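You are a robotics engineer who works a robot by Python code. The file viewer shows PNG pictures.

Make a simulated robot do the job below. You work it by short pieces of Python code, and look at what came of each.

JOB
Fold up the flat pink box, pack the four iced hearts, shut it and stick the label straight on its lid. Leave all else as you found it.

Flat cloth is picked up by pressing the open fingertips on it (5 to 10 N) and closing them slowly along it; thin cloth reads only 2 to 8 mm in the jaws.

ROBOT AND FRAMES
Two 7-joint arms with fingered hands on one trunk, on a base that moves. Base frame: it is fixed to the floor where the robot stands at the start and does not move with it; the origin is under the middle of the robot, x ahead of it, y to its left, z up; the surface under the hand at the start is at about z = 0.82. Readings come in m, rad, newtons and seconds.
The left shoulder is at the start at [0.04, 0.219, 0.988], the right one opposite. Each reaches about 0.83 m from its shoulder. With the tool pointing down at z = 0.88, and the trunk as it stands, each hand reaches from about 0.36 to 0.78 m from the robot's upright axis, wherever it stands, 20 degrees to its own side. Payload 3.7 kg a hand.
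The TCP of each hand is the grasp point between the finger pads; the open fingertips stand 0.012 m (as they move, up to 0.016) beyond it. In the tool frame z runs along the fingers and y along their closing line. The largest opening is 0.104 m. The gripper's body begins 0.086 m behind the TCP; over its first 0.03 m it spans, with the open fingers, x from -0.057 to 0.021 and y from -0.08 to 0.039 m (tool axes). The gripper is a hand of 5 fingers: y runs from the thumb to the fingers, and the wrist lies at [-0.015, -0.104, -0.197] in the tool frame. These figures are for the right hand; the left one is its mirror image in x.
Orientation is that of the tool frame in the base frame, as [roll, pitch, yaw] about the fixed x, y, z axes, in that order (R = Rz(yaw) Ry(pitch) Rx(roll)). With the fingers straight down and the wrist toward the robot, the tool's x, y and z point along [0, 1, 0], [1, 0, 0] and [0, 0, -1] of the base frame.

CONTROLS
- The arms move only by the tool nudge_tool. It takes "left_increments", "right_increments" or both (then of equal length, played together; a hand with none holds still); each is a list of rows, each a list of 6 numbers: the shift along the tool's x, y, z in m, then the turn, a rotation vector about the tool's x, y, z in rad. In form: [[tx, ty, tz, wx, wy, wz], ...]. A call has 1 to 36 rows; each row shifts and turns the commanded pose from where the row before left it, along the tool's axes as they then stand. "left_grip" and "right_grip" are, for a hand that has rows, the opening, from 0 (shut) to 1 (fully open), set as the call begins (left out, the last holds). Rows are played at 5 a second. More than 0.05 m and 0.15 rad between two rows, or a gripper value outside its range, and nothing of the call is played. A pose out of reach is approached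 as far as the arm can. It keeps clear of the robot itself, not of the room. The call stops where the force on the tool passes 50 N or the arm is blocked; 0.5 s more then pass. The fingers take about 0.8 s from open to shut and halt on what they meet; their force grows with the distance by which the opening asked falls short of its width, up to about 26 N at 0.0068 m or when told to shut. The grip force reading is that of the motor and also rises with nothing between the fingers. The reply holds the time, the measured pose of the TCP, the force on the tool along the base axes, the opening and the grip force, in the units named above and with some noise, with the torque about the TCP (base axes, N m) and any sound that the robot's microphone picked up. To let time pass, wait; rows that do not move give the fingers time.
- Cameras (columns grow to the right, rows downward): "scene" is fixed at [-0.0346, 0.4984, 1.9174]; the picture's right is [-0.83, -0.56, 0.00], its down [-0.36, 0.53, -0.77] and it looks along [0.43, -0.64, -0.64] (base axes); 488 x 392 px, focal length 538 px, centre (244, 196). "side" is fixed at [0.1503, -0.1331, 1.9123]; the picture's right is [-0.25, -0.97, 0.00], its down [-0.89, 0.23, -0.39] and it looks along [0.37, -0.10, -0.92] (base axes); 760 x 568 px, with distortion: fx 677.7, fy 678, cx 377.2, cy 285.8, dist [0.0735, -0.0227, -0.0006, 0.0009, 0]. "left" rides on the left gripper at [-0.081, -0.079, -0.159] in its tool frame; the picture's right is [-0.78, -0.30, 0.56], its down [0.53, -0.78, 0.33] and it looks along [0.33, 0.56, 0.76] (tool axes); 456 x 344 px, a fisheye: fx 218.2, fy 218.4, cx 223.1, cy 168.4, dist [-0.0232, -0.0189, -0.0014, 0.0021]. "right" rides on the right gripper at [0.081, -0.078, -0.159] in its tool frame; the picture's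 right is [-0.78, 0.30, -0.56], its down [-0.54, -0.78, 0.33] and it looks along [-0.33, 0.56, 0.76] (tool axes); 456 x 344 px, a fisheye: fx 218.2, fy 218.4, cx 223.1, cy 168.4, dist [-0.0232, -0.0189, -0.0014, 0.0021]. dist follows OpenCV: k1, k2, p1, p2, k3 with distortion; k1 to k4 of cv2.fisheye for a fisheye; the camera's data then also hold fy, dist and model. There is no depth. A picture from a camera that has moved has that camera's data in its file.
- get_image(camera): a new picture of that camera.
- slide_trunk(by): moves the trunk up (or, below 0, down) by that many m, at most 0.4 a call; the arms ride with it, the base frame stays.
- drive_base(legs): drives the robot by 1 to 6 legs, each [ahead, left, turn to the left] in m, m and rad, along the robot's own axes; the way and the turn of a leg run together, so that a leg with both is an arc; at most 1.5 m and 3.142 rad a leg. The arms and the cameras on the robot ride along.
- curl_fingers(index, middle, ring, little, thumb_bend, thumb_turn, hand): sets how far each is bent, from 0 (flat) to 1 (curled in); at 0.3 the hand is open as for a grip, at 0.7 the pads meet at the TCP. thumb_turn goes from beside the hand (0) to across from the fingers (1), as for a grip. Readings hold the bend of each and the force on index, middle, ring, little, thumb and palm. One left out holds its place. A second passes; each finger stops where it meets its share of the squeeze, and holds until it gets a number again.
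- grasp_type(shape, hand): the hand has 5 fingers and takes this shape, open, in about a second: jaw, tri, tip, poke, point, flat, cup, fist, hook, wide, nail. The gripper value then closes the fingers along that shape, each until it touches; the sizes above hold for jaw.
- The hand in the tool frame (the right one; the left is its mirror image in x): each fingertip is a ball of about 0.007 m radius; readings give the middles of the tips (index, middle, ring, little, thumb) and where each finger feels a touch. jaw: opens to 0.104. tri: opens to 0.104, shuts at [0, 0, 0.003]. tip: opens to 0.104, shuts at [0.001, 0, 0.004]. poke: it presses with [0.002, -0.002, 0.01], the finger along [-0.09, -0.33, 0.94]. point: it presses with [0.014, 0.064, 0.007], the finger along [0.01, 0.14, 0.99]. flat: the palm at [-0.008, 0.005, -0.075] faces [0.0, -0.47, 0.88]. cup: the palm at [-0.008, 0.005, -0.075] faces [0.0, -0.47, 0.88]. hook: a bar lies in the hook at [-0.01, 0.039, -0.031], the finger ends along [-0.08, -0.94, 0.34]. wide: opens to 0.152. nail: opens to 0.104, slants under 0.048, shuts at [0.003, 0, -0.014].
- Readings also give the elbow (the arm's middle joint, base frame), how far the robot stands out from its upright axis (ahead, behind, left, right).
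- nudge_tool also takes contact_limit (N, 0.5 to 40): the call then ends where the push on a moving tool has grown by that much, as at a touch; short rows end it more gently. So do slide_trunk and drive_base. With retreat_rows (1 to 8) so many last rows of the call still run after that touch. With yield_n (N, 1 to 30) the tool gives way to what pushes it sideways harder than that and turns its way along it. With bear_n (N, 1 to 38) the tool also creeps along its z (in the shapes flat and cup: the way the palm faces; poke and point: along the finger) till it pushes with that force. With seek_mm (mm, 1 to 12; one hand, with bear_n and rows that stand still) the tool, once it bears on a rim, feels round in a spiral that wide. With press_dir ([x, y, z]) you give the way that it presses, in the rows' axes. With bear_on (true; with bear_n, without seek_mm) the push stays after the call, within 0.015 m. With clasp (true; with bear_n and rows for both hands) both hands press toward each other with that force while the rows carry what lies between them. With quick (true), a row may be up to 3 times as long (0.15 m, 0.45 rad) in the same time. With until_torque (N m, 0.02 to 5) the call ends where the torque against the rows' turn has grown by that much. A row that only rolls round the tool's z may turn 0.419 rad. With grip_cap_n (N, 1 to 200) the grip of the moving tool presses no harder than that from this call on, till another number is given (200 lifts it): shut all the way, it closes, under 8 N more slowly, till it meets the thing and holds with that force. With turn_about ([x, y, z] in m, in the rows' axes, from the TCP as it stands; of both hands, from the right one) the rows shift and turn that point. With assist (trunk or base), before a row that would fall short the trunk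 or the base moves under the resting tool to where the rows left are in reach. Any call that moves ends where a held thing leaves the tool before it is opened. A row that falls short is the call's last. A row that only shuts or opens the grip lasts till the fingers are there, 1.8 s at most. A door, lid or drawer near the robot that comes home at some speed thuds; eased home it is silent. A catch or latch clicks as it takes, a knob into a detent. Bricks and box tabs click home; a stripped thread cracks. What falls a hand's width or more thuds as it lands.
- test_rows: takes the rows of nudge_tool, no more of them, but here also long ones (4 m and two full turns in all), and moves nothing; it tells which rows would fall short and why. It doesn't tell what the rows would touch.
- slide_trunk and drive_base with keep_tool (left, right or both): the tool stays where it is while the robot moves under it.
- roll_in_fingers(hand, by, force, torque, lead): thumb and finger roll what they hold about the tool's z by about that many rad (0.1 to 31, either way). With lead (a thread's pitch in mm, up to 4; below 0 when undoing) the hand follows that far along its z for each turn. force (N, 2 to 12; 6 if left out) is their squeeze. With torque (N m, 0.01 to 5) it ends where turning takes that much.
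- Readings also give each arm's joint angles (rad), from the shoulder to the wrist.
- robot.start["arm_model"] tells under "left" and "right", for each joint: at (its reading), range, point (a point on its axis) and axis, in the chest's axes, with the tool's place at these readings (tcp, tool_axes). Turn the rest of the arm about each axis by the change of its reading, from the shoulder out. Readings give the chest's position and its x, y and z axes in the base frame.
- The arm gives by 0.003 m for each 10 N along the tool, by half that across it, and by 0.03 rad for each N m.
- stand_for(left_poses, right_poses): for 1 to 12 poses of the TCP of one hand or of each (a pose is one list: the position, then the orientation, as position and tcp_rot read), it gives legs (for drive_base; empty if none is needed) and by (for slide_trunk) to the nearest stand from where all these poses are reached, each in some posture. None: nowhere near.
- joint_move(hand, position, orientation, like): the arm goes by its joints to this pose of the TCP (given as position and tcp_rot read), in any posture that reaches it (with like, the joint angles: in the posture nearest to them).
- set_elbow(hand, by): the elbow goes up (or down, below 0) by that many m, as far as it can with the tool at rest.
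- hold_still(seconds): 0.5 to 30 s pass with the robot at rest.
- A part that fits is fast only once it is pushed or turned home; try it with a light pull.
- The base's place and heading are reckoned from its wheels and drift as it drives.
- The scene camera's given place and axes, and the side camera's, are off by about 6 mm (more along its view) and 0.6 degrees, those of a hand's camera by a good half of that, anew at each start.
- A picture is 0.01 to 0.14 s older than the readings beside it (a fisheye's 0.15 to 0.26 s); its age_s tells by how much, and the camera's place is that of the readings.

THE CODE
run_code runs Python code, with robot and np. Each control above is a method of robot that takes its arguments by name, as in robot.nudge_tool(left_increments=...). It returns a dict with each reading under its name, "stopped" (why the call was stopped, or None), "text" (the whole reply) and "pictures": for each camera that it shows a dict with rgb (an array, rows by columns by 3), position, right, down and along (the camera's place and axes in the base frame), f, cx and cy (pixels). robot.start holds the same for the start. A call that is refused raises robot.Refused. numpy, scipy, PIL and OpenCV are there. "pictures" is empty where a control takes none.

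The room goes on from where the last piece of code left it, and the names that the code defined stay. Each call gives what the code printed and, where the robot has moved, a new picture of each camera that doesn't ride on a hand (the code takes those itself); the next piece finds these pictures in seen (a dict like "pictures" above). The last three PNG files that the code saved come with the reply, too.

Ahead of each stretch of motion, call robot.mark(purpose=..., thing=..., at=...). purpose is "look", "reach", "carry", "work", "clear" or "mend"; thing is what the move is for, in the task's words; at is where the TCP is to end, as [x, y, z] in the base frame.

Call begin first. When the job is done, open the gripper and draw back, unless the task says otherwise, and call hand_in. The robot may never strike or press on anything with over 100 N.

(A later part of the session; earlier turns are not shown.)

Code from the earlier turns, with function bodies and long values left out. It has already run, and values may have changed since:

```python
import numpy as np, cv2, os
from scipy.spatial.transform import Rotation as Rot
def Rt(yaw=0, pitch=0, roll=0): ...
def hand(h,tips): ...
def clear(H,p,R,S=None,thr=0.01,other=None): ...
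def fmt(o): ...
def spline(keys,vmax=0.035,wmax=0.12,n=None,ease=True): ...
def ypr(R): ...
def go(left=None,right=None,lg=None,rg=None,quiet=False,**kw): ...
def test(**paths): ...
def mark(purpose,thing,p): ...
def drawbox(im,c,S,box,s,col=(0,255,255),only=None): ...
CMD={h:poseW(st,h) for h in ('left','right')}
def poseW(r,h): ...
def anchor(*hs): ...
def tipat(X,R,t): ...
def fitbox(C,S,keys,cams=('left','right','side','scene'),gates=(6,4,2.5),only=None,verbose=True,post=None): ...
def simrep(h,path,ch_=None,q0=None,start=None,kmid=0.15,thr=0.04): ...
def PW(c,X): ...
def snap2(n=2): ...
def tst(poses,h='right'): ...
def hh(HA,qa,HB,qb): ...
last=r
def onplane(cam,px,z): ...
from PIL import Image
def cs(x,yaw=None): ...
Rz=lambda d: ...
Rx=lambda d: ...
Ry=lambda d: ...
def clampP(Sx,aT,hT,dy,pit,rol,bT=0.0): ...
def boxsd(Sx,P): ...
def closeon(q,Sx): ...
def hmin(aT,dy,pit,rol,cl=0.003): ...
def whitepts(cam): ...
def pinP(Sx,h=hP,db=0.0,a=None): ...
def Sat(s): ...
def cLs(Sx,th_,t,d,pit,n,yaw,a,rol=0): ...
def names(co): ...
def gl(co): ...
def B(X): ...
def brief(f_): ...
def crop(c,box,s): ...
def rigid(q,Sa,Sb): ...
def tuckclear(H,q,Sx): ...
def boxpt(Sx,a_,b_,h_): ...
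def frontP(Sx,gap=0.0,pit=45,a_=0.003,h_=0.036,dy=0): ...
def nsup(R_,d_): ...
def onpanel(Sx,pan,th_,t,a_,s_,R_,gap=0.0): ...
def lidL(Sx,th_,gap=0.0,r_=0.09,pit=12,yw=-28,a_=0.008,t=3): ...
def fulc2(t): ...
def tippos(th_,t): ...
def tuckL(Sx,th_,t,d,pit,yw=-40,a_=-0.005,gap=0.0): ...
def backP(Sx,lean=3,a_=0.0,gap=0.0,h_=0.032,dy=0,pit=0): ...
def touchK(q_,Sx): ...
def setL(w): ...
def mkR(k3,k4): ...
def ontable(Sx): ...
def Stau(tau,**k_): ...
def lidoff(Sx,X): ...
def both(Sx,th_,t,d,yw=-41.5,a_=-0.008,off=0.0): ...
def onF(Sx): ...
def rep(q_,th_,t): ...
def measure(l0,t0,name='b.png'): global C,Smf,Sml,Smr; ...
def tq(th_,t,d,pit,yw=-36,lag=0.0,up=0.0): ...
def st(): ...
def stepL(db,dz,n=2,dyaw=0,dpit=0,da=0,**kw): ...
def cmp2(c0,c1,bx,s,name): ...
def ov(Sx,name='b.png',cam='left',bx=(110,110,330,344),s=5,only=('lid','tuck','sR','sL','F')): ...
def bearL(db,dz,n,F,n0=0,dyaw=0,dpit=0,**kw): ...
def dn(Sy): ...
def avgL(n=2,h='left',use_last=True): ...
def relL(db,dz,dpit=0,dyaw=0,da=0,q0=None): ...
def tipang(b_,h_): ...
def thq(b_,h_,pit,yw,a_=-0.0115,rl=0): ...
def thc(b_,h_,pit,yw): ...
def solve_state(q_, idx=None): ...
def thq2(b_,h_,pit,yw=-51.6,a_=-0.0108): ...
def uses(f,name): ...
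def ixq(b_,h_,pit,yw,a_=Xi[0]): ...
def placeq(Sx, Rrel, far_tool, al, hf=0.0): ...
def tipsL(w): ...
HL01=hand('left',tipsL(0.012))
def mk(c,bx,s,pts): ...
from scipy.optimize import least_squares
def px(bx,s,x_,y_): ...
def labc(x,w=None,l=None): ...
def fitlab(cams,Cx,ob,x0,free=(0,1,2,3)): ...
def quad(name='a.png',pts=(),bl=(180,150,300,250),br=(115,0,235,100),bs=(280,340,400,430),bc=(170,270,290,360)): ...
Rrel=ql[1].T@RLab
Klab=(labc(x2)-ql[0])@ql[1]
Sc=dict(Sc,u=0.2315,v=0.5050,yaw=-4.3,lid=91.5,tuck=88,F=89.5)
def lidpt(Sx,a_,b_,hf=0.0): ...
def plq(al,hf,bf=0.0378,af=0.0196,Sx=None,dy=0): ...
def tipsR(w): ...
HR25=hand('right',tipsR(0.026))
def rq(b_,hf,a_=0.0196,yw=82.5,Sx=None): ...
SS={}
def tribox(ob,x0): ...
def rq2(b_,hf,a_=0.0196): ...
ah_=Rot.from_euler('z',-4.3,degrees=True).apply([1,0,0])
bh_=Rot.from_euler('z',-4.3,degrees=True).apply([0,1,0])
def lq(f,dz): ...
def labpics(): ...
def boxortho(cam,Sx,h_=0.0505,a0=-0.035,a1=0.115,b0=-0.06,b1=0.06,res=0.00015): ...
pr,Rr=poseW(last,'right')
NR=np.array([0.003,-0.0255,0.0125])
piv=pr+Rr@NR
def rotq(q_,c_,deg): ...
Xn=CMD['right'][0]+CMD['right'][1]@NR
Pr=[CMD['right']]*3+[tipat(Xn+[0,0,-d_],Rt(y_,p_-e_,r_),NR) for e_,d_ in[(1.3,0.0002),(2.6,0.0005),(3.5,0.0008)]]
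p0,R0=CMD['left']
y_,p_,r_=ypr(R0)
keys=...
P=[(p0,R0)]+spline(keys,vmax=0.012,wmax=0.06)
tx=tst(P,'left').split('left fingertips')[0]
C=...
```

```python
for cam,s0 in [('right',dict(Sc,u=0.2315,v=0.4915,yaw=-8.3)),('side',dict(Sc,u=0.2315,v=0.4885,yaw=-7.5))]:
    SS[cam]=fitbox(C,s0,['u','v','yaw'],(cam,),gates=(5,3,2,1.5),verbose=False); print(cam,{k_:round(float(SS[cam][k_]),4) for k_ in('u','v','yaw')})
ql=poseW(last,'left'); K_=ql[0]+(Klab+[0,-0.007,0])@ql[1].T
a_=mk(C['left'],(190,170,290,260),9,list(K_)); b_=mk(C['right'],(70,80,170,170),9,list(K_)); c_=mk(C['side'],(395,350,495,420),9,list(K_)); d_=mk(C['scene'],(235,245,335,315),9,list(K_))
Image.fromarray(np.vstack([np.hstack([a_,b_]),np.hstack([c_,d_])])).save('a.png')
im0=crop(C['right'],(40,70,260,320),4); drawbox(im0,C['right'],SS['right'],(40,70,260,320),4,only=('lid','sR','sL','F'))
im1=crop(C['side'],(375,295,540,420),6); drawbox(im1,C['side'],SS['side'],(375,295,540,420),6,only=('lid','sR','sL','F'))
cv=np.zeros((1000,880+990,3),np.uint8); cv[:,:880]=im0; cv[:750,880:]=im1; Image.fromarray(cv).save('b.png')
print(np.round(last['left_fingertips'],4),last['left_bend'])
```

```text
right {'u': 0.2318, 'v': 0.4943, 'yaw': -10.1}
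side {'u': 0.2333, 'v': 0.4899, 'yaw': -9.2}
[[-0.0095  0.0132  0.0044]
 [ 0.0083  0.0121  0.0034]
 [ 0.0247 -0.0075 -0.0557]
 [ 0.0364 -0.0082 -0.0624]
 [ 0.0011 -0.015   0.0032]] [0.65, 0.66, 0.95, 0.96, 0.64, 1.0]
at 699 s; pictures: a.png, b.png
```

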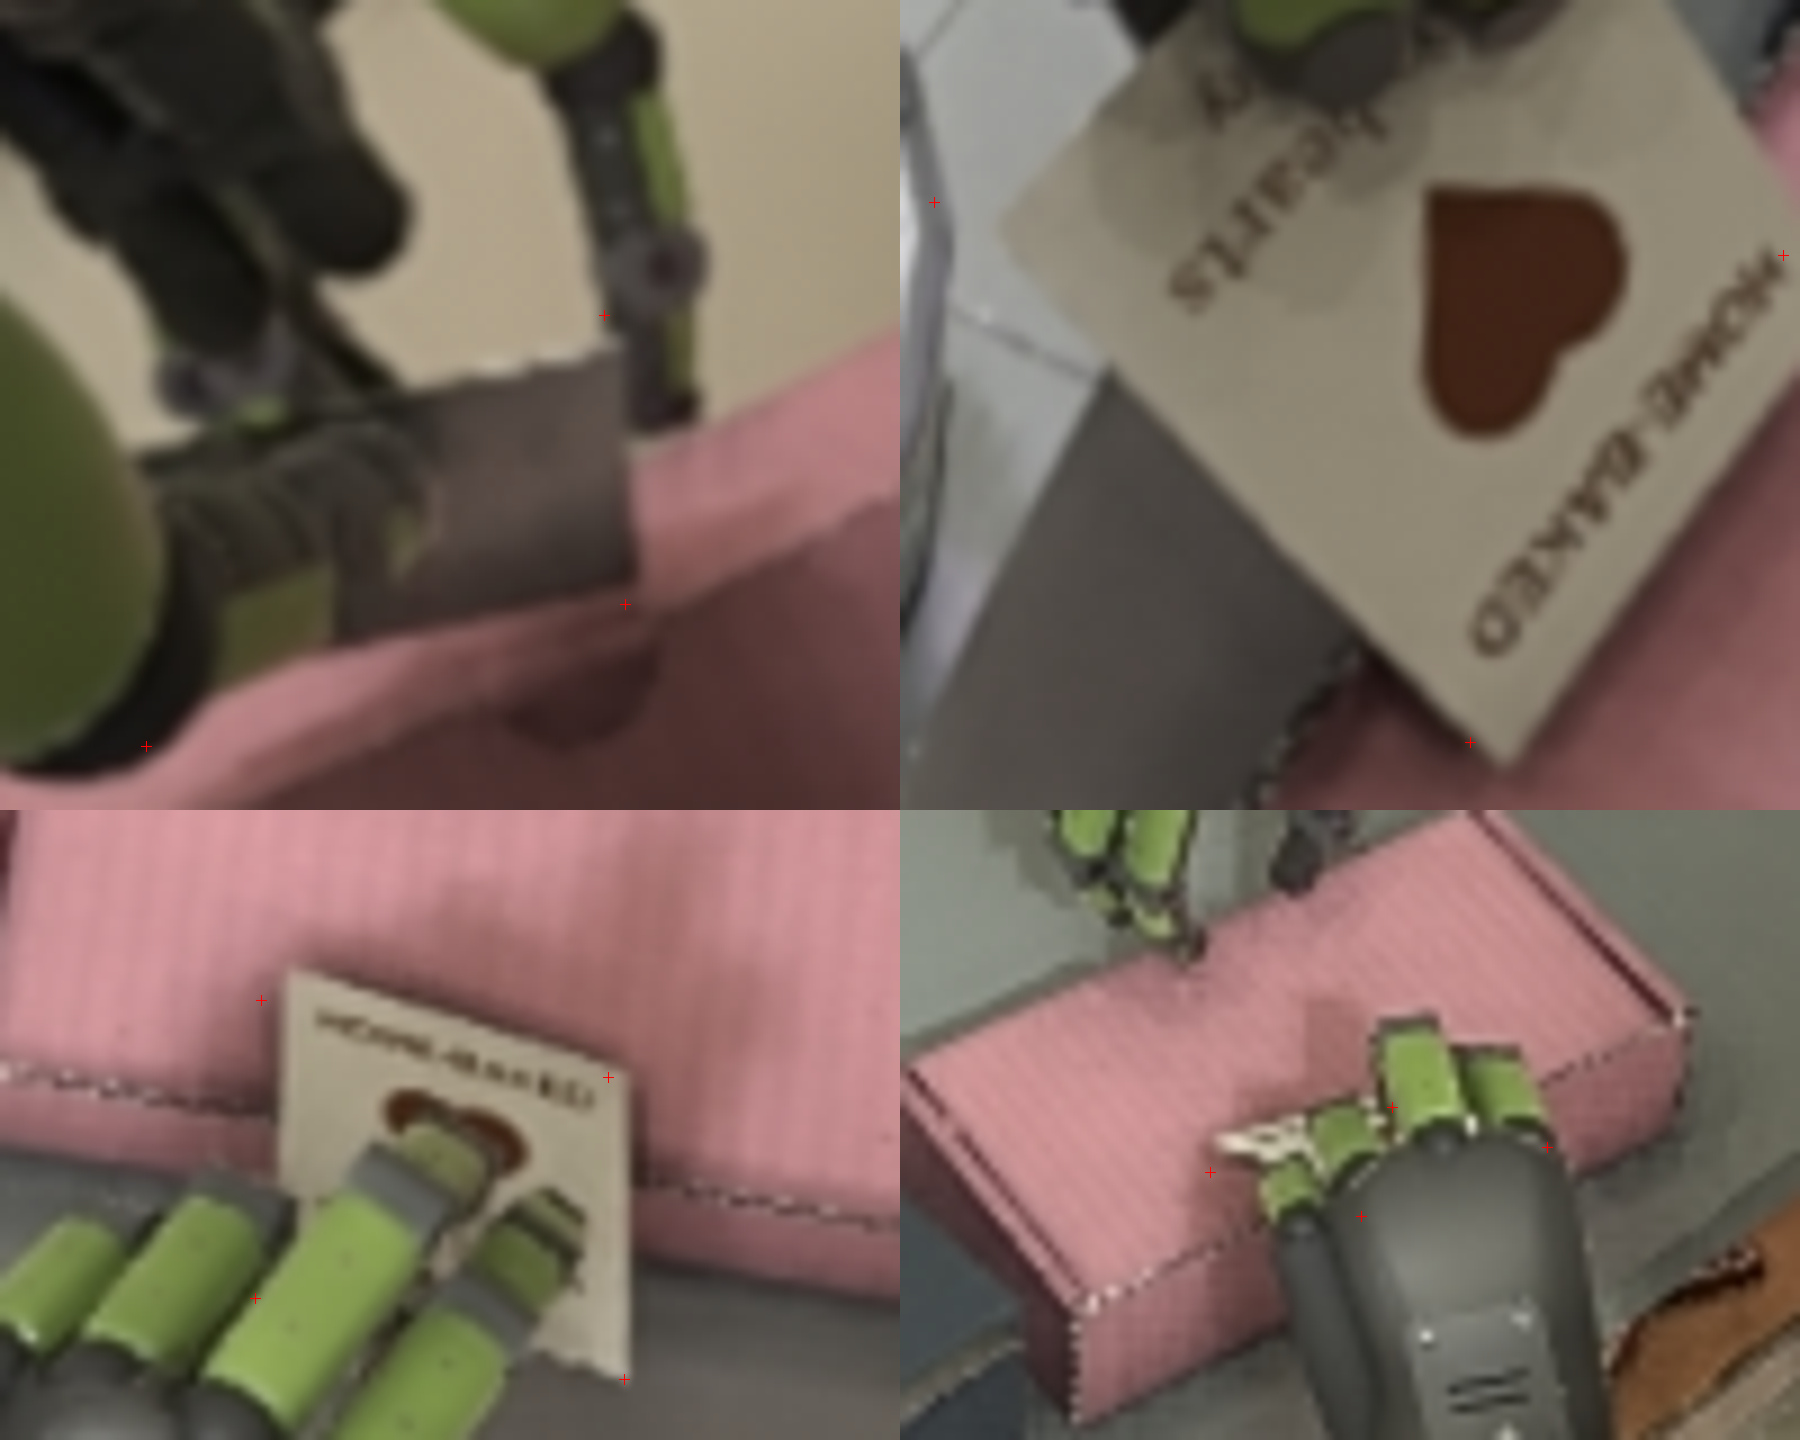

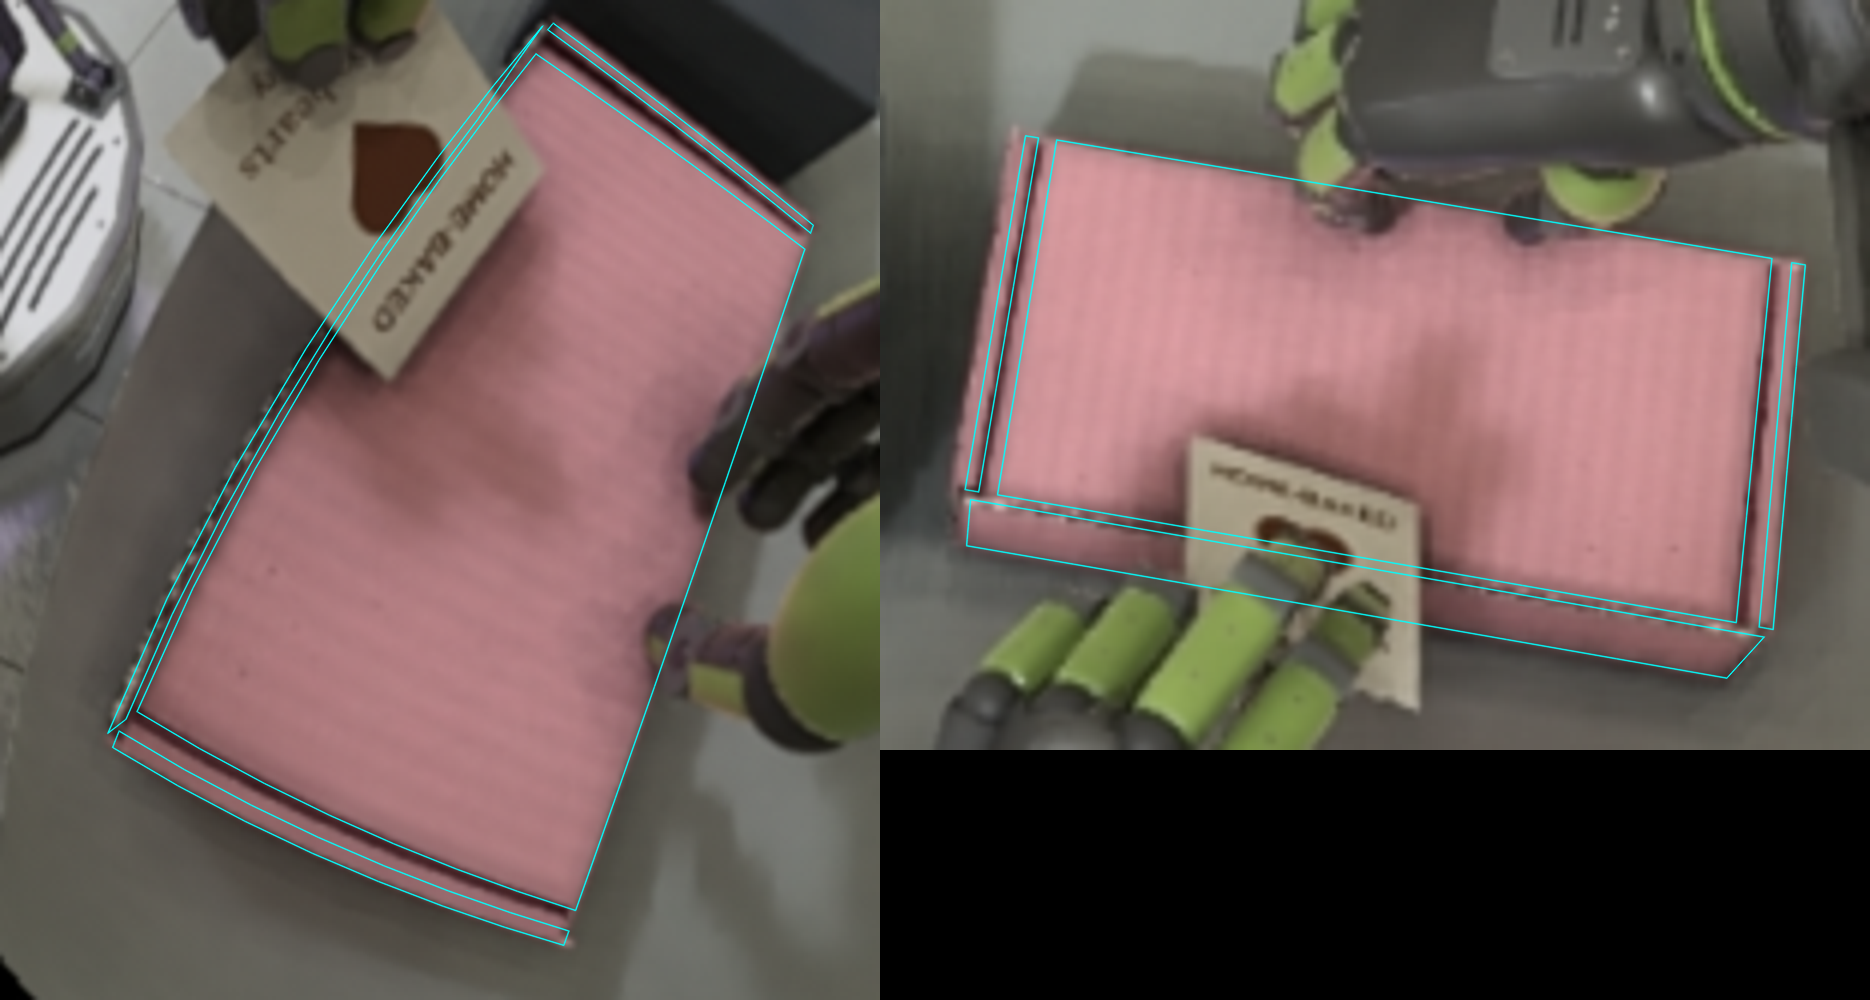

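```python
SS['side']=dict(SS['side'],u=SS['side']['u']-0.0013)
Sc=dict(Sc,u=0.2318,v=0.4915,yaw=-9.4)
ob4={'right':{1:px((70,80),9,94,232),2:px((70,80),9,606,770),3:px((40,70),4,545,177)},
     'side':{3:px((395,350),9,287,156),2:px((395,350),9,631,265),1:px((395,350),9,630,574)}}
def fitlab_box(ob,x0):
    def f(x):
        K_=labc(x); return np.concatenate([np.array(PW(C[c],boxpt(SS[c],*K_[i]))).ravel()[:2]-p_ for c in ob for i,p_ in ob[c].items()])
    o=least_squares(f,x0,x_scale=[1e-3,1e-3,1e-3,1,1,1]); return o.x,np.sqrt(np.mean(o.fun**2))
xb,e=fitlab_box(ob4,[-0.01,-0.065,0.08,0,-34,5]); print(xb.round(4),round(e,2)); print(labc(xb).round(4))
KW=np.array([boxpt(Sc,*k_) for k_ in labc(xb)]); Klab2=(KW-ql[0])@ql[1]; print(Klab2.round(4)); print((Klab+[0,-0.0075,0]).round(4))
# left camera: same corners in the tool frame, as a check
for i,p_ in {1:px((190,170),9,618,345),2:px((190,170),9,638,582)}.items(): print(i,(np.array(PW(C['left'],KW[i])).ravel()[:2]-p_).round(1))
RLw=Rot.from_euler('z',Sc['yaw'],degrees=True).as_matrix()@Rot.from_euler('ZXY',xb[3:],degrees=True).as_matrix()
Rrel2=ql[1].T@RLw; print(np.degrees(Rot.from_matrix(Rrel.T@Rrel2).as_rotvec()).round(1)); print(Rrel2.round(3))
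Q=np.array([0.0002,-0.0081,0.0025]); print('Q in label frame',((Q-Klab2.mean(0))@Rrel2).round(4))
```

```text
[ -0.0172  -0.0613   0.0762   3.4695 -32.8588  14.1248] 0.64
[[-0.0458 -0.0898  0.1025]
 [ 0.0152 -0.0944  0.0897]
 [ 0.0114 -0.0328  0.0498]
 [-0.0496 -0.0282  0.0626]]
[[ 0.026  -0.0018 -0.016 ]
 [-0.0302 -0.0098  0.0102]
 [ 0.0017 -0.0185  0.0758]
 [ 0.0579 -0.0105  0.0496]]
[[ 0.0245 -0.0075 -0.0205]
 [-0.0311 -0.0101  0.0079]
 [ 0.0023 -0.019   0.0727]
 [ 0.0579 -0.0164  0.0444]]
1 [-1.3 -2. ]
2 [0.1 2.4]
[ 0.3  4.8 -1.6]
[[-0.899  0.434 -0.065]
 [-0.128 -0.118  0.985]
 [ 0.42   0.893  0.162]]
Q in label frame [ 0.0005 -0.0306 -0.0015]
at 699 s; pictures: none, as the robot has not moved
```

```python
Qp=Klab2.mean(0)+Rrel2@np.array([0.0005,-0.0258,0]); dW=ql[1]@(Qp-Q); print('world offset',dW.round(4))
dW=np.array([dW[0],dW[1],0.5*dW[2]])
def rollq(phi,z_,b_,a_=0.0200,Rr_=None,dy=0,d_=None):
    Rr_=Rrel2 if Rr_ is None else Rr_; d_=dW if d_ is None else d_
    RL_=Rot.from_euler('ZX',[Sc['yaw']+dy,-phi],degrees=True).as_matrix()
    return tipat(lidpt(Sc,a_,b_,z_)-d_,RL_@Rr_.T,Q)
TLo=np.array(last['left_fingertips']); HLo=hand('left',TLo)
VI=TLo[0]+np.array([[-.0034,0,.0065],[-.0055,0,.004]]); VT=TLo[4]+np.array([[-.003,-.003,.010],[.005,-.003,.009]]); VM=TLo[1]+np.array([[-.0034,0,.0065],[-.0055,0,.004]])
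def hts(q_): return [round(1000*min(lidoff(Sc,q_[0]+q_[1]@v_) for v_ in V_),1) for V_ in(VI,VM,VT)]
roll=[(34,0.043,-0.015),(34,0.035,-0.015),(40,0.028,-0.0175),(47,0.022,-0.0185),(60,0.019,-0.018),(80,0.017,-0.0172),(94,0.016,-0.0165),(104,0.0155,-0.016)]
SRb=dict(Sc,u=0.2315,v=0.4940,yaw=-10.0)
NI=np.array([0.009,0.0205,0.0115])
def rq3(a_,b_,hf,yw=86,pit=-4,rl=4): return tipat(lidpt(SRb,a_,b_,hf),Rt(SRb['yaw']+yw,pit,rl),NI)
qhold=rq3(0.086,0.020,0)
for d_ in roll:
    q_=rollq(*d_); print(d_,q_[0].round(3),np.round(ypr(q_[1])),'idx/mid/thumb',hts(q_),fmt(clear(HLo,*q_,Sc,0.008)),hh(HR25,qhold,HLo,q_))
P0=spline([CMD['left'],(CMD['left'][0]+np.array([0.022,0.03,0.006]),Rt(-33,64,10)),rollq(*roll[0])],vmax=0.016,wmax=0.08)
P1=spline([rollq(*d_) for d_ in roll],vmax=0.012,wmax=0.09)
print(len(P0),len(P1),tst(P0+P1,'left').split('left fingertips')[0]); _=simrep('left',P0+P1)
anchor('right')
Pr=spline([CMD['right'],(CMD['right'][0]+np.array([0.012,0,0.011]),CMD['right'][1]),rq3(0.075,0.023,0.012),rq3(0.086,0.020,0.004)],n=len(P0)); print(tst(Pr+[qhold],'right').split('right fingertips')[0]); _=simrep('right',Pr)
print([hh(HR25,qr,HLo,q_)[0] for q_,qr in zip(P0,Pr)]); print([round((q_[0]+Klab2@q_[1].T)[2:,2].min(),4) for q_ in P0])
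```

```text
world offset [ 0.0008  0.0048 -0.0014]
(34, 0.043, -0.015) [0.246 0.469 0.92 ] [-29.  67.  17.] idx/mid/thumb [np.float64(63.0), np.float64(57.0), np.float64(29.7)]  (np.float64(36.6), 'index1', 'index')
(34, 0.035, -0.015) [0.246 0.469 0.912] [-29.  67.  17.] idx/mid/thumb [np.float64(55.0), np.float64(49.0), np.float64(21.7)]  (np.float64(35.5), 'index1', 'index')
(40, 0.028, -0.0175) [0.246 0.467 0.905] [-27.  62.  19.] idx/mid/thumb [np.float64(46.6), np.float64(40.1), np.float64(14.2)]  (np.float64(34.9), 'index1', 'index')
(47, 0.022, -0.0185) [0.246 0.468 0.899] [-25.  54.  21.] idx/mid/thumb [np.float64(38.6), np.float64(31.8), np.float64(7.9)]  (np.float64(33.1), 'index1', 'index')
(60, 0.019, -0.018) [0.247 0.47  0.895] [-20.  41.  24.] idx/mid/thumb [np.float64(31.4), np.float64(24.1), np.float64(4.9)]  (np.float64(30.0), 'index1', 'index')
(80, 0.017, -0.0172) [0.247 0.473 0.891] [-10.  19.  26.] idx/mid/thumb [np.float64(21.8), np.float64(14.6), np.float64(4.4)]  (np.float64(27.8), 'index1', 'index')
(94, 0.016, -0.0165) [0.247 0.474 0.888] [-3.  3. 25.] idx/mid/thumb [np.float64(15.1), np.float64(8.5), np.float64(5.4)] lid/middle:6 (np.float64(27.3), 'index1', 'index')
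(104, 0.0155, -0.016) [0.247 0.475 0.886] [ 1. -8. 24.] idx/mid/thumb [np.float64(10.6), np.float64(4.6), np.float64(6.8)] lid/middle:2 (np.float64(26.8), 'middle1', 'index')
6 16 every row is in reach

left margin -0.10@21 links:  | end elbow [-0.057  0.195  1.021] q [ 0.64 -0.5  -0.63  1.03 -0.09 -1.18  0.95]
every row is in reach

right margin 0.44@4 links:  | end elbow [0.411 0.19  1.049] q [ 0.69  0.68 -0.32  1.19  1.28 -1.56 -1.31]
[np.float64(87.5), np.float64(77.8), np.float64(63.2), np.float64(48.0), np.float64(37.9), np.float64(36.1)]
[np.float64(0.8703), np.float64(0.8732), np.float64(0.875), np.float64(0.8758), np.float64(0.8759), np.float64(0.8756)]
at 699 s; pictures: scene, side
```

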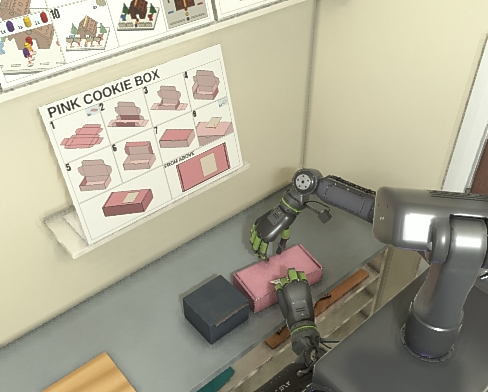

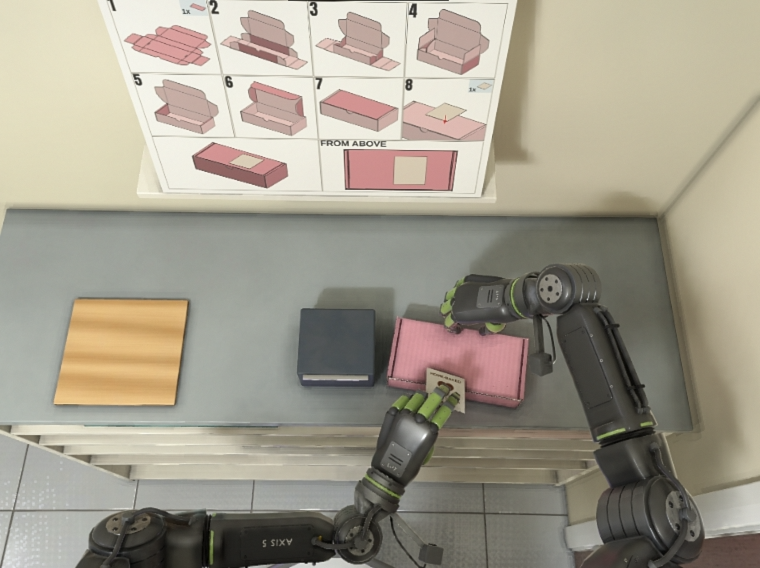

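```python
pr,Rr=poseW(last,'right'); print('lid under right index',lidoff(SRb,pr+Rr@np.array(last['right_touch'][0])))
hov=rollq(34,0.047,-0.015)
P0=spline([CMD['left'],(CMD['left'][0]+np.array([0.005,0.006,0.009]),Rt(-33,64,8)),(CMD['left'][0]+np.array([0.026,0.036,0.012]),Rt(-31,66,13)),hov],n=9)
Pr=spline([CMD['right'],(CMD['right'][0]+np.array([0.010,0,0.011]),CMD['right'][1]),rq3(0.070,0.024,0.013),rq3(0.086,0.020,0.005),rq3(0.086,0.020,-0.001)],n=9)
print([round((q_[0]+Klab2@q_[1].T)[2:,2].min(),4) for q_ in P0],[round(1000*lidoff(SRb,q_[0]+q_[1]@NI),1) for q_ in Pr])
mark('mend','label',hov[0])
r=go(left=P0+[P0[-1]],right=Pr+[Pr[-1]])
C=snap2(5)
for cam in('right','side'):
    SS[cam]=fitbox(C,SS[cam],['u','v','yaw'],(cam,),gates=(4,3,2,1.5),verbose=False); print(cam,{k_:round(float(SS[cam][k_]),4) for k_ in('u','v','yaw')})
SS['side']=dict(SS['side'],u=SS['side']['u']-0.0013)
ql=poseW(last,'left'); K_=ql[0]+Klab2@ql[1].T
im0=mk(C['right'],(60,40,260,240),5,list(K_)); drawbox(im0,C['right'],SS['right'],(60,40,260,240),5,only=('lid','sR','sL','F'))
Image.fromarray(np.hstack([im0,mk(C['side'],(420,290,520,415),8,list(K_))])).save('a.png')
Image.fromarray(mk(C['left'],(170,150,330,290),6,list(K_))).save('b.png')
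```

```text
lid under right index 0.0005481206103694153
[np.float64(0.8732), np.float64(0.8785), np.float64(0.8804), np.float64(0.882), np.float64(0.8831), np.float64(0.8837), np.float64(0.8829), np.float64(0.8809), np.float64(0.8796)] [np.float64(6.4), np.float64(11.4), np.float64(12.2), np.float64(12.6), np.float64(12.8), np.float64(12.9), np.float64(12.5), np.float64(5.5), np.float64(-1.0)]
t=701.5 stopped=None
  left p [0.2458 0.4685 0.9249] ypr [-28.8  67.6  17.1] dcmd [-0.5  0.   0.7] F [-0.5  0.2 -0.2] w 0.0125 ff [0.0, 0.0, 0.1, 0.0, 0.7, 0.0] elb [-0.146  0.204  0.982] m0.22 sw48
  right p [0.3401 0.5012 0.8842] ypr [75.8 -4.   3.8] dcmd [-0.5 -0.3  2.1] F [-0.2 -0.3  2.9] w 0.0258 ff [2.7, 0.1, 0.0, 0.0, 0.0, 0.1] elb [0.452 0.19  1.101] m0.69 sw67
  > left_touch: [-, -, -, -, [-0.0008, -0.0087, 0.0037]] | right_touch: [[0.0106, 0.0186, 0.0113], -, -, -, -] | left joints allow a turn about the tool's z of: [2.618, 0.0] | right joints allow a turn about the tool's z of: [2.793, -1.745] | stops so far: 1
right {'u': 0.2325, 'v': 0.4926, 'yaw': -9.9}
side {'u': 0.2332, 'v': 0.4898, 'yaw': -9.3}
at 702 s; pictures: scene, side, a.png, b.png
```

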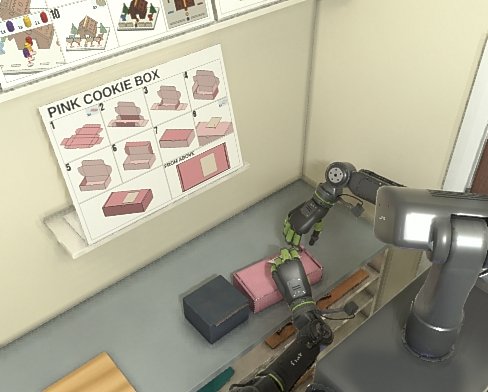

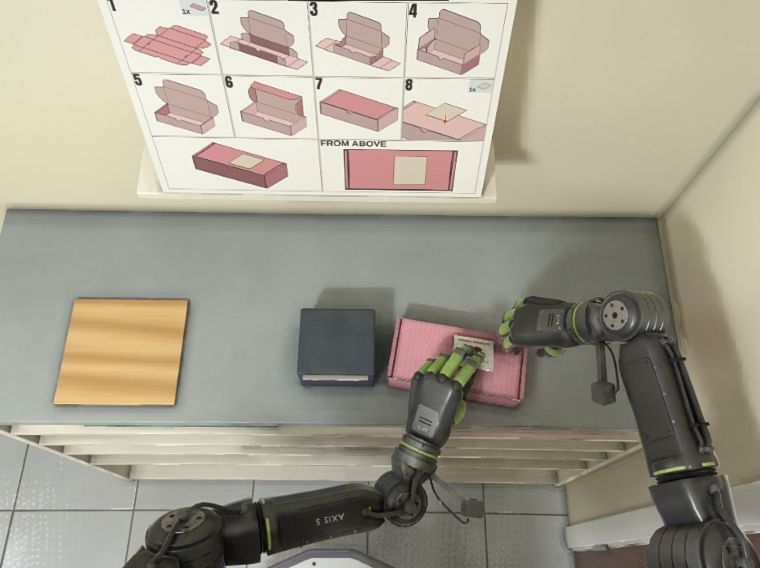

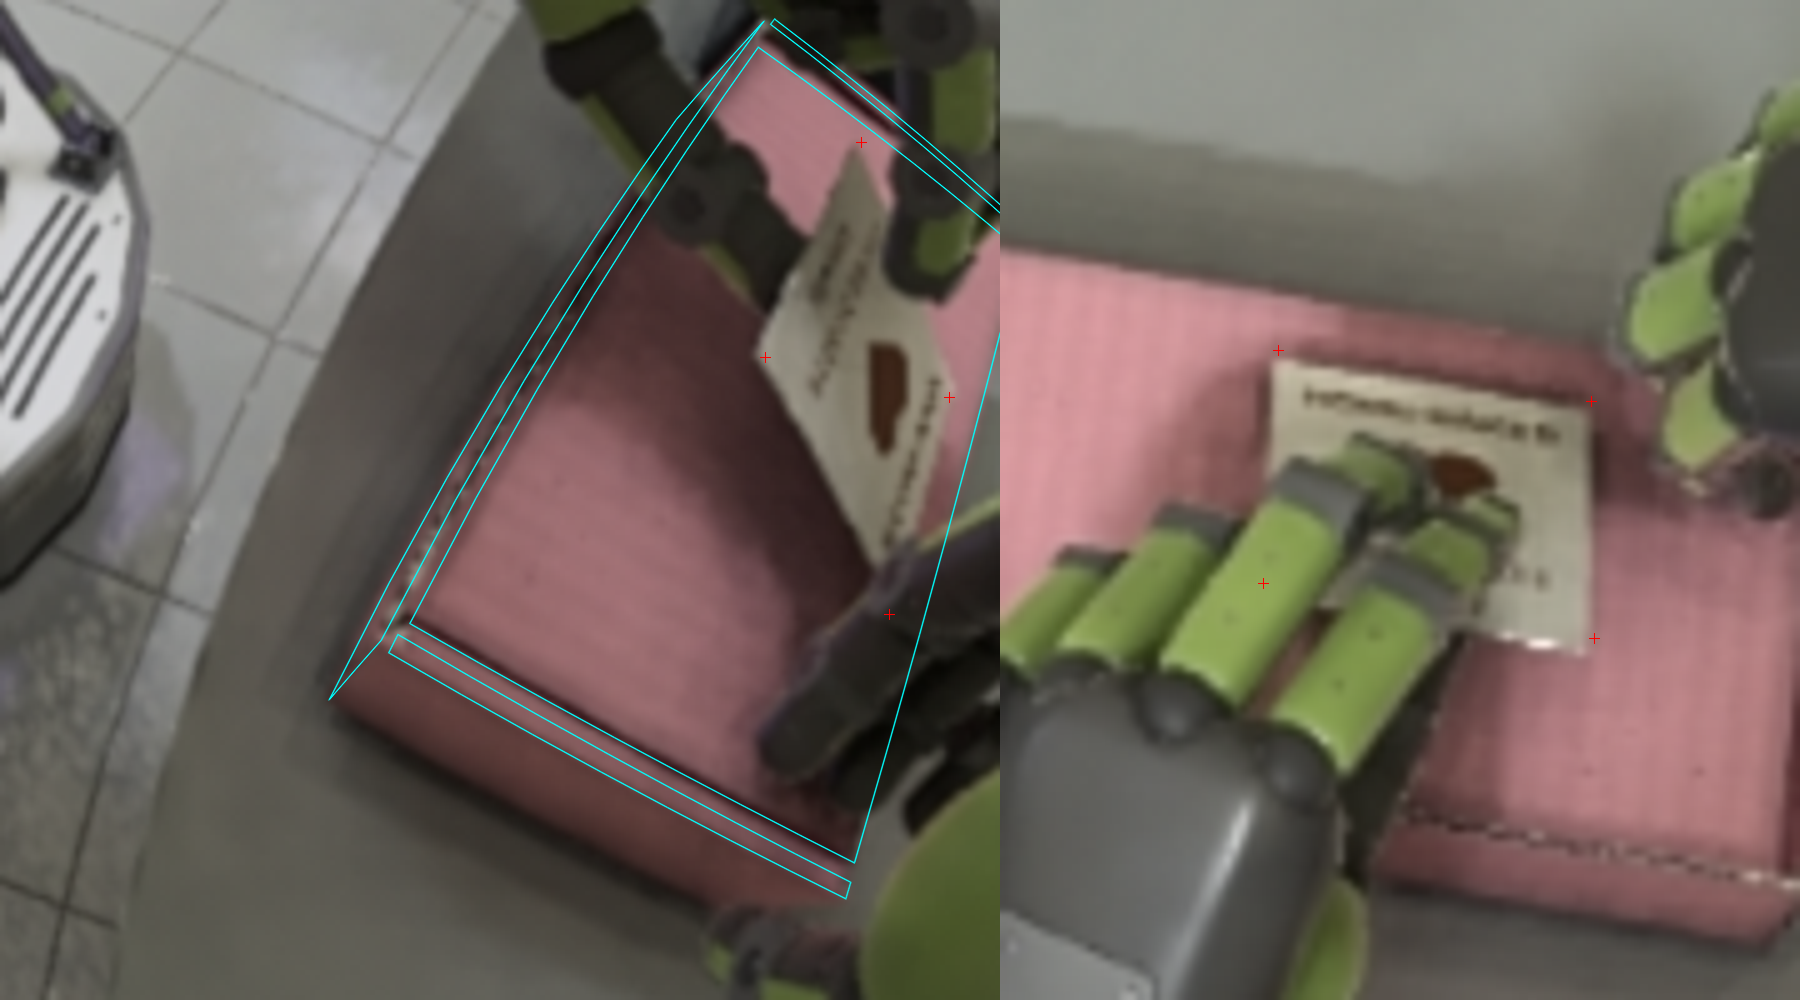

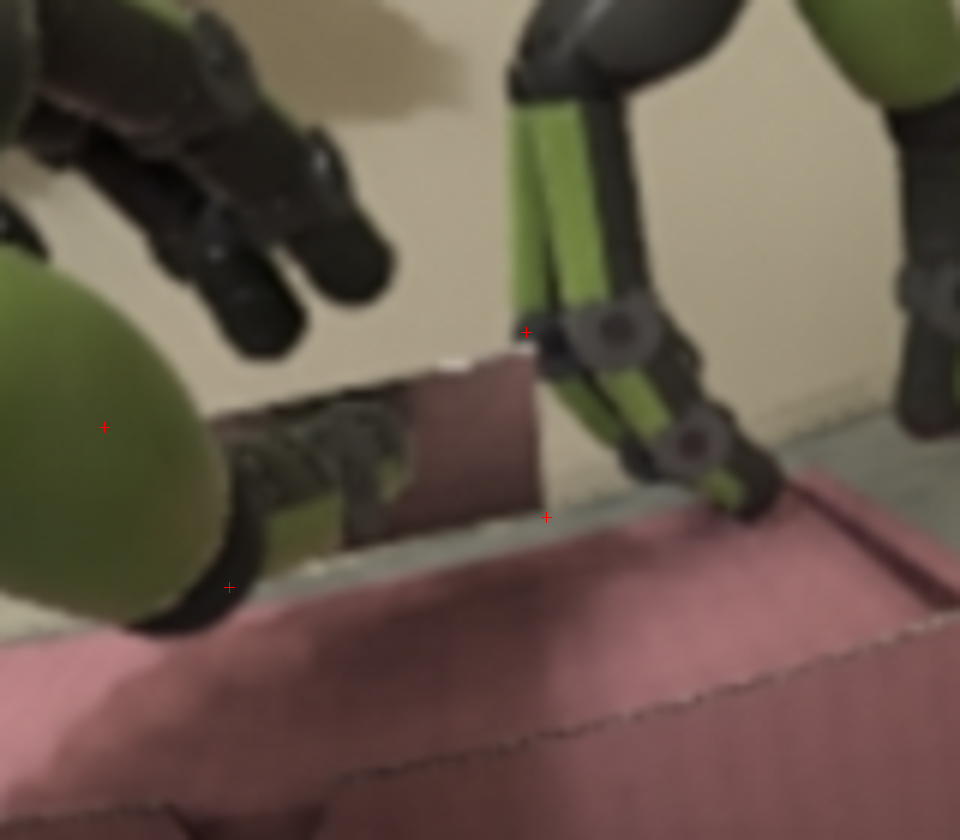

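```python
ob5={'right':{0:px((60,40),5,856,143),1:px((60,40),5,753,353),3:px((60,40),5,955,392)},
     'side':{3:px((420,290),8,271,357),2:px((420,290),8,591,409),1:px((420,290),8,586,656)}}
xb,e=fitlab_box(ob5,[0.02,0.008,0.08,0,-34,0]); print(xb.round(4),round(e,2)); print(labc(xb).round(4))
for cam in ob5:
    xs,e=fitlab_box({cam:ob5[cam]},xb); print(cam,xs.round(4),e)
Sc=dict(Sc,u=0.2328,v=0.4912,yaw=-9.5)
KW=np.array([boxpt(Sc,*k_) for k_ in labc(xb)]); Klab3=(KW-ql[0])@ql[1]
RLw=Rot.from_euler('z',Sc['yaw'],degrees=True).as_matrix()@Rot.from_euler('ZXY',xb[3:],degrees=True).as_matrix()
Rrel3=ql[1].T@RLw; print(np.degrees(Rot.from_matrix(Rrel2.T@Rrel3).as_rotvec()).round(1))
Qp=Klab3.mean(0)+Rrel3@np.array([0.0005,-0.0258,0]); print('world offset',(ql[1]@(Qp-Q)).round(4),'Q in label',((Q-Klab3.mean(0))@Rrel3).round(4))
```

```text
[  0.0176   0.003    0.0809   0.7161 -31.5896   0.634 ] 0.35
[[-0.0133 -0.0285  0.1005]
 [ 0.0492 -0.0281  0.0999]
 [ 0.0484  0.0345  0.0614]
 [-0.0141  0.0341  0.062 ]]
right [  0.0142   0.0041   0.0779   1.0292 -31.5828   1.7014] 2.9007785717557726e-14
side [  0.0151  -0.0037   0.1023  -0.8693 -32.9605  -1.4448] 0.0
[2.3 0.5 0.1]
world offset [ 0.0004  0.0028 -0.0025] Q in label [ 0.0005 -0.0295  0.0007]
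at 702 s; pictures: none, as the robot has not moved
```

```python
dW=np.array([0.0004,0.0028,-0.0015]); Rrel2=Rrel3
roll=[(34,0.038,-0.0138),(39,0.029,-0.013),(47,0.023,-0.013),(60,0.0198,-0.0135),(80,0.018,-0.014),(97,0.0172,-0.0145)]
P=spline([CMD['left']]+[rollq(*d_,a_=0.0203) for d_ in roll],vmax=0.0045,wmax=0.075)
tx=tst(P,'left').split('left fingertips')[0]; print(len(P),tx)
VM=TLo[1]+np.array([[.005,.001,.0087],[0,0,.0075]])
print([(round(float(ypr(q_[1])[1])),)+tuple(float(x) for x in hts(q_)[1:]) for q_ in P])
if tx.startswith('every'):
    mark('carry','label',P[-1][0])
    r=go(left=P)
    C=snap2(5)
    for cam in('right',):
        SS[cam]=fitbox(C,SS[cam],['u','v','yaw'],(cam,),gates=(4,3,2,1.5),verbose=False); print(cam,{k_:round(float(SS[cam][k_]),4) for k_ in('u','v','yaw')})
    Image.fromarray(np.hstack([boxortho('right',SS['right'],res=0.00017),boxortho('side',SS['side'],res=0.00017)])).save('a.png')
    Image.fromarray(np.hstack([crop(C['left'],(170,130,330,290),5),crop(C['right'],(130,50,290,210),5)])).save('b.png')
```

```text
19 every row is in reach

[(67, 56.3, 31.7), (66, 51.9, 27.6), (65, 47.1, 23.3), (62, 41.8, 18.8), (59, 36.6, 14.7), (55, 31.4, 11.1), (50, 27.5, 8.9), (46, 24.5, 7.7), (41, 21.8, 6.9), (37, 19.4, 6.4), (32, 17.0, 6.1), (28, 14.9, 6.0), (23, 12.9, 6.1), (18, 10.9, 6.3), (14, 9.0, 6.6), (9, 7.1, 7.0), (4, 5.4, 7.4), (0, 3.8, 8.0), (-3, 3.0, 8.3)]
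t=706.0 stopped=None
  left p [0.2492 0.4772 0.8903] ypr [-0.1 -3.1 24.9] dcmd [-0.  -0.8  1.2] F [ 0.2  0.1 -0.2] w 0.0128 ff [0.0, 0.1, 0.0, 0.0, 0.4, 0.1] elb [-0.133  0.295  1.094] m0.18 sw68
  right p [0.3406 0.5006 0.8852] ypr [75.8 -3.8  3.8] dcmd [-0.1 -0.9  3.1] F [ 0.7 -0.8  5.6] w 0.0255 ff [4.8, 0.0, 0.1, 0.1, 0.1, 0.1] elb [0.452 0.191 1.098] m0.69 sw67
  > left_touch: [-, -, -, -, [-0.003, -0.0111, -0.0034]] | right_touch: [[0.0101, 0.0214, 0.0123], -, -, -, -] | left joints allow a turn about the tool's z of: [0.873, -0.349] | stops so far: 1
right {'u': 0.2316, 'v': 0.4929, 'yaw': -9.2}
at 706 s; pictures: scene, side, a.png, b.png
```

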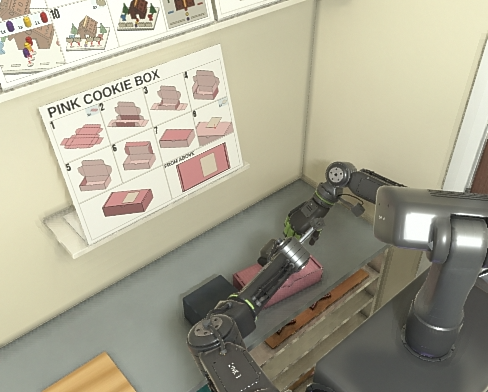

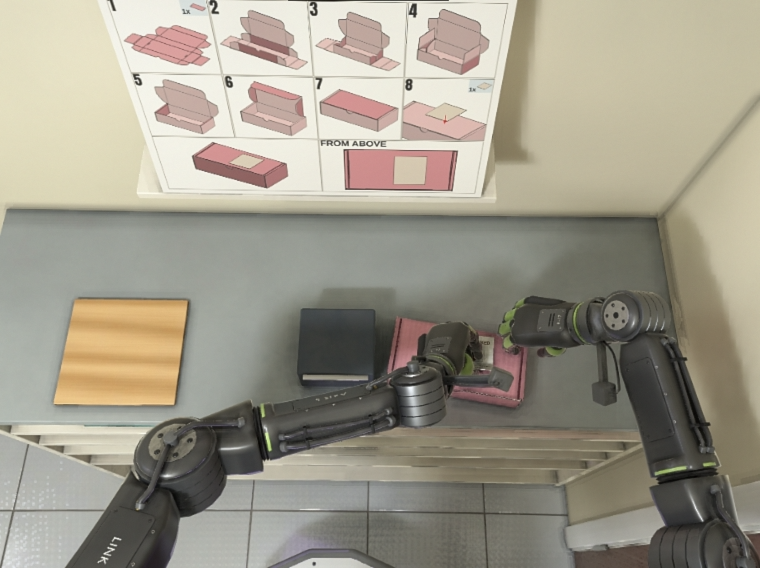

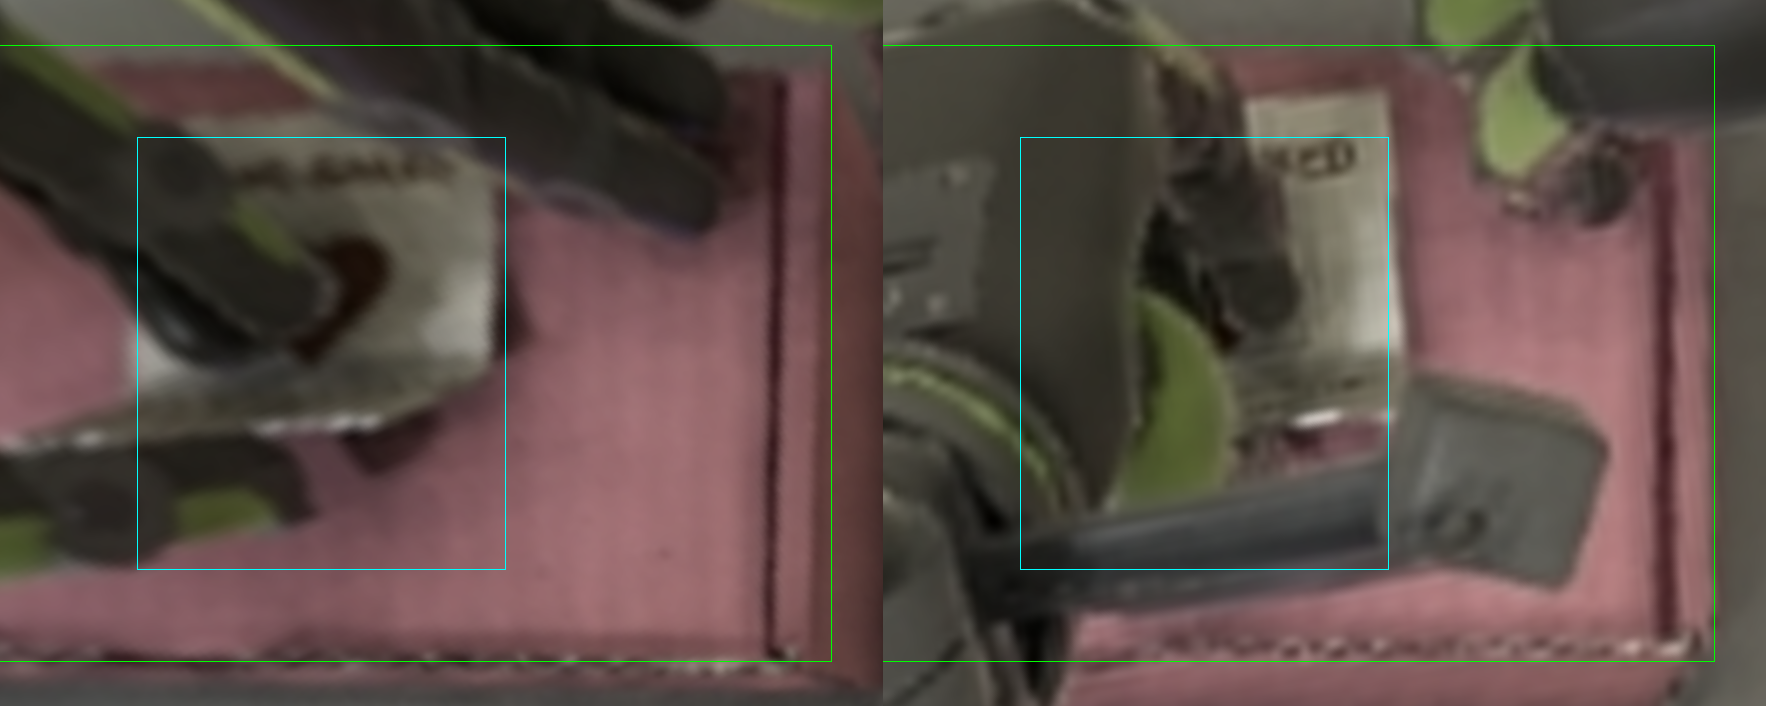

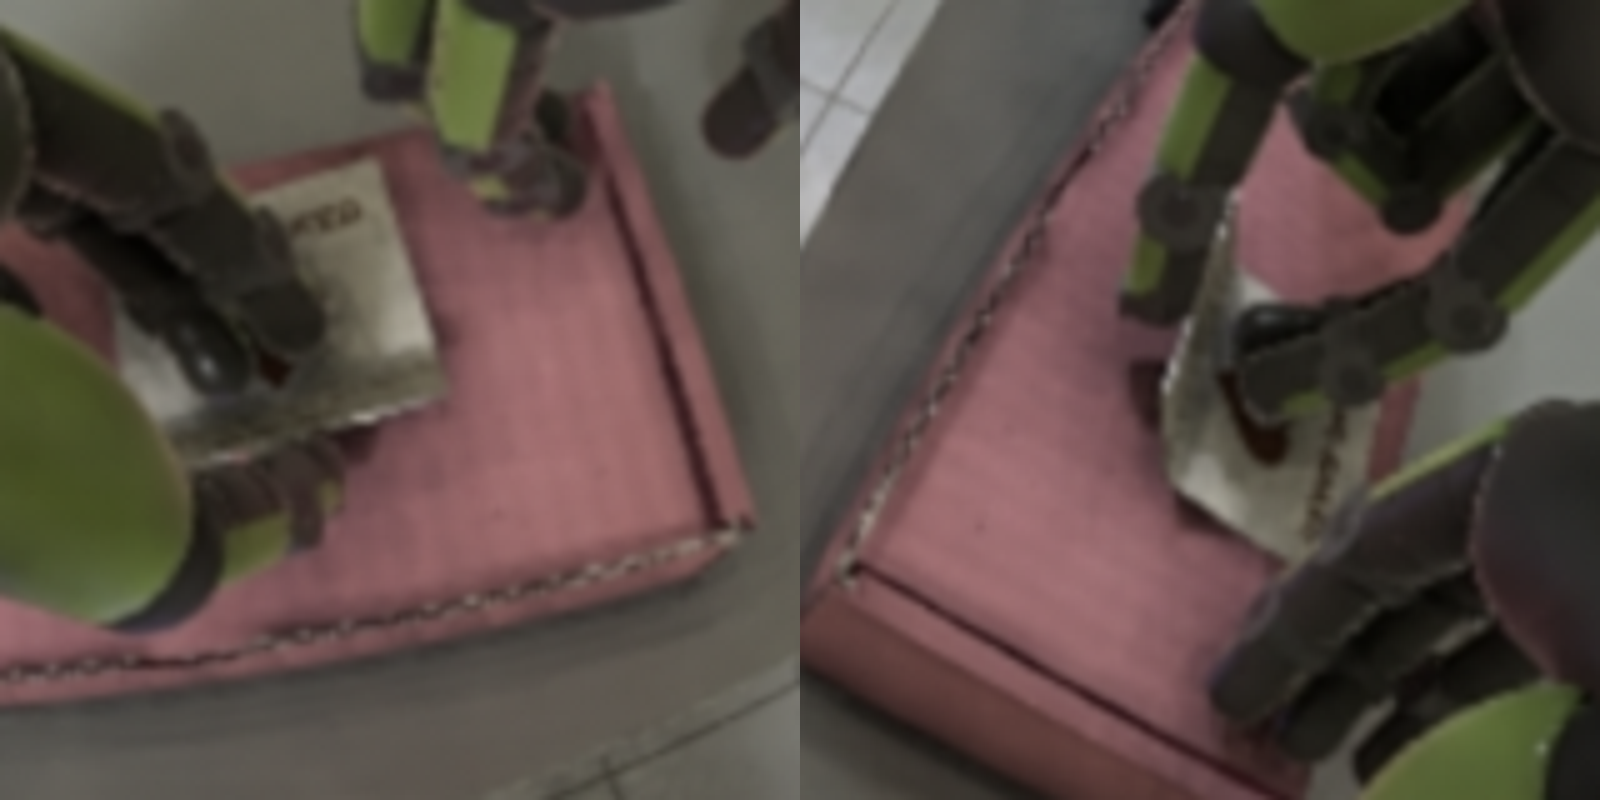

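```python
bh_=Rot.from_euler('z',Sc['yaw'],degrees=True).apply([0,1,0]); ah_=Rot.from_euler('z',Sc['yaw'],degrees=True).apply([1,0,0])
p0,R0=CMD['left']; piv=p0+R0@Q
P=[(lambda q_:(q_[0]-bh_*0.0056*f+[0,0,-0.0005*f],q_[1]))(rotq((p0,R0),piv,-3.0*f)) for f in(0.3,0.65,0.9,1.0)]
mark('carry','label',P[-1][0])
r=go(left=P)
def labview(fitR=True):
    global C
    C=snap2(5)
    if fitR:
        SS['right']=fitbox(C,SS['right'],['u','v','yaw'],('right',),gates=(4,3,2,1.5),verbose=False); print('right',{k_:round(float(SS['right'][k_]),4) for k_ in('u','v','yaw')})
    SS['left']=fitbox(C,SS['left'],['u','v','yaw'],('left',),gates=(4,3,2,1.5),verbose=False); print('left',{k_:round(float(SS['left'][k_]),4) for k_ in('u','v','yaw')})
    Image.fromarray(np.hstack([boxortho('right',SS['right'],res=0.00017),boxortho('side',SS['side'],res=0.00017)])).save('a.png')
    Image.fromarray(np.hstack([boxortho('left',SS['left'],res=0.00017),crop(C['right'],(130,50,290,210),5)[:706]])).save('b.png')
SS['left']=dict(Sc)
labview()
```

```text
t=707.2 stopped=None
  left p [0.2501 0.471  0.8889] ypr [-3.2 -3.  24.9] dcmd [ 1.3 -1.5  0.3] F [0.7 0.3 0. ] w 0.0111 ff [0.0, 0.1, 0.0, 0.0, 0.1, 0.0] elb [-0.138  0.292  1.094] m0.20 sw69
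  right p [0.3404 0.5005 0.885 ] ypr [75.8 -3.8  3.8] dcmd [-0.2 -0.9  2.9] F [-0.1 -0.7  4.8] w 0.0257 ff [4.4, 0.1, 0.1, 0.1, 0.0, 0.0] elb [0.452 0.191 1.098] m0.69 sw67
  > right_touch: [[0.0098, 0.0216, 0.0116], -, -, -, -] | left joints allow a turn about the tool's z of: [0.698, -0.349] | stops so far: 1
right {'u': 0.2312, 'v': 0.4933, 'yaw': -9.7}
left {'u': 0.2322, 'v': 0.4904, 'yaw': -10.2}
at 707 s; pictures: scene, side, a.png, b.png
```

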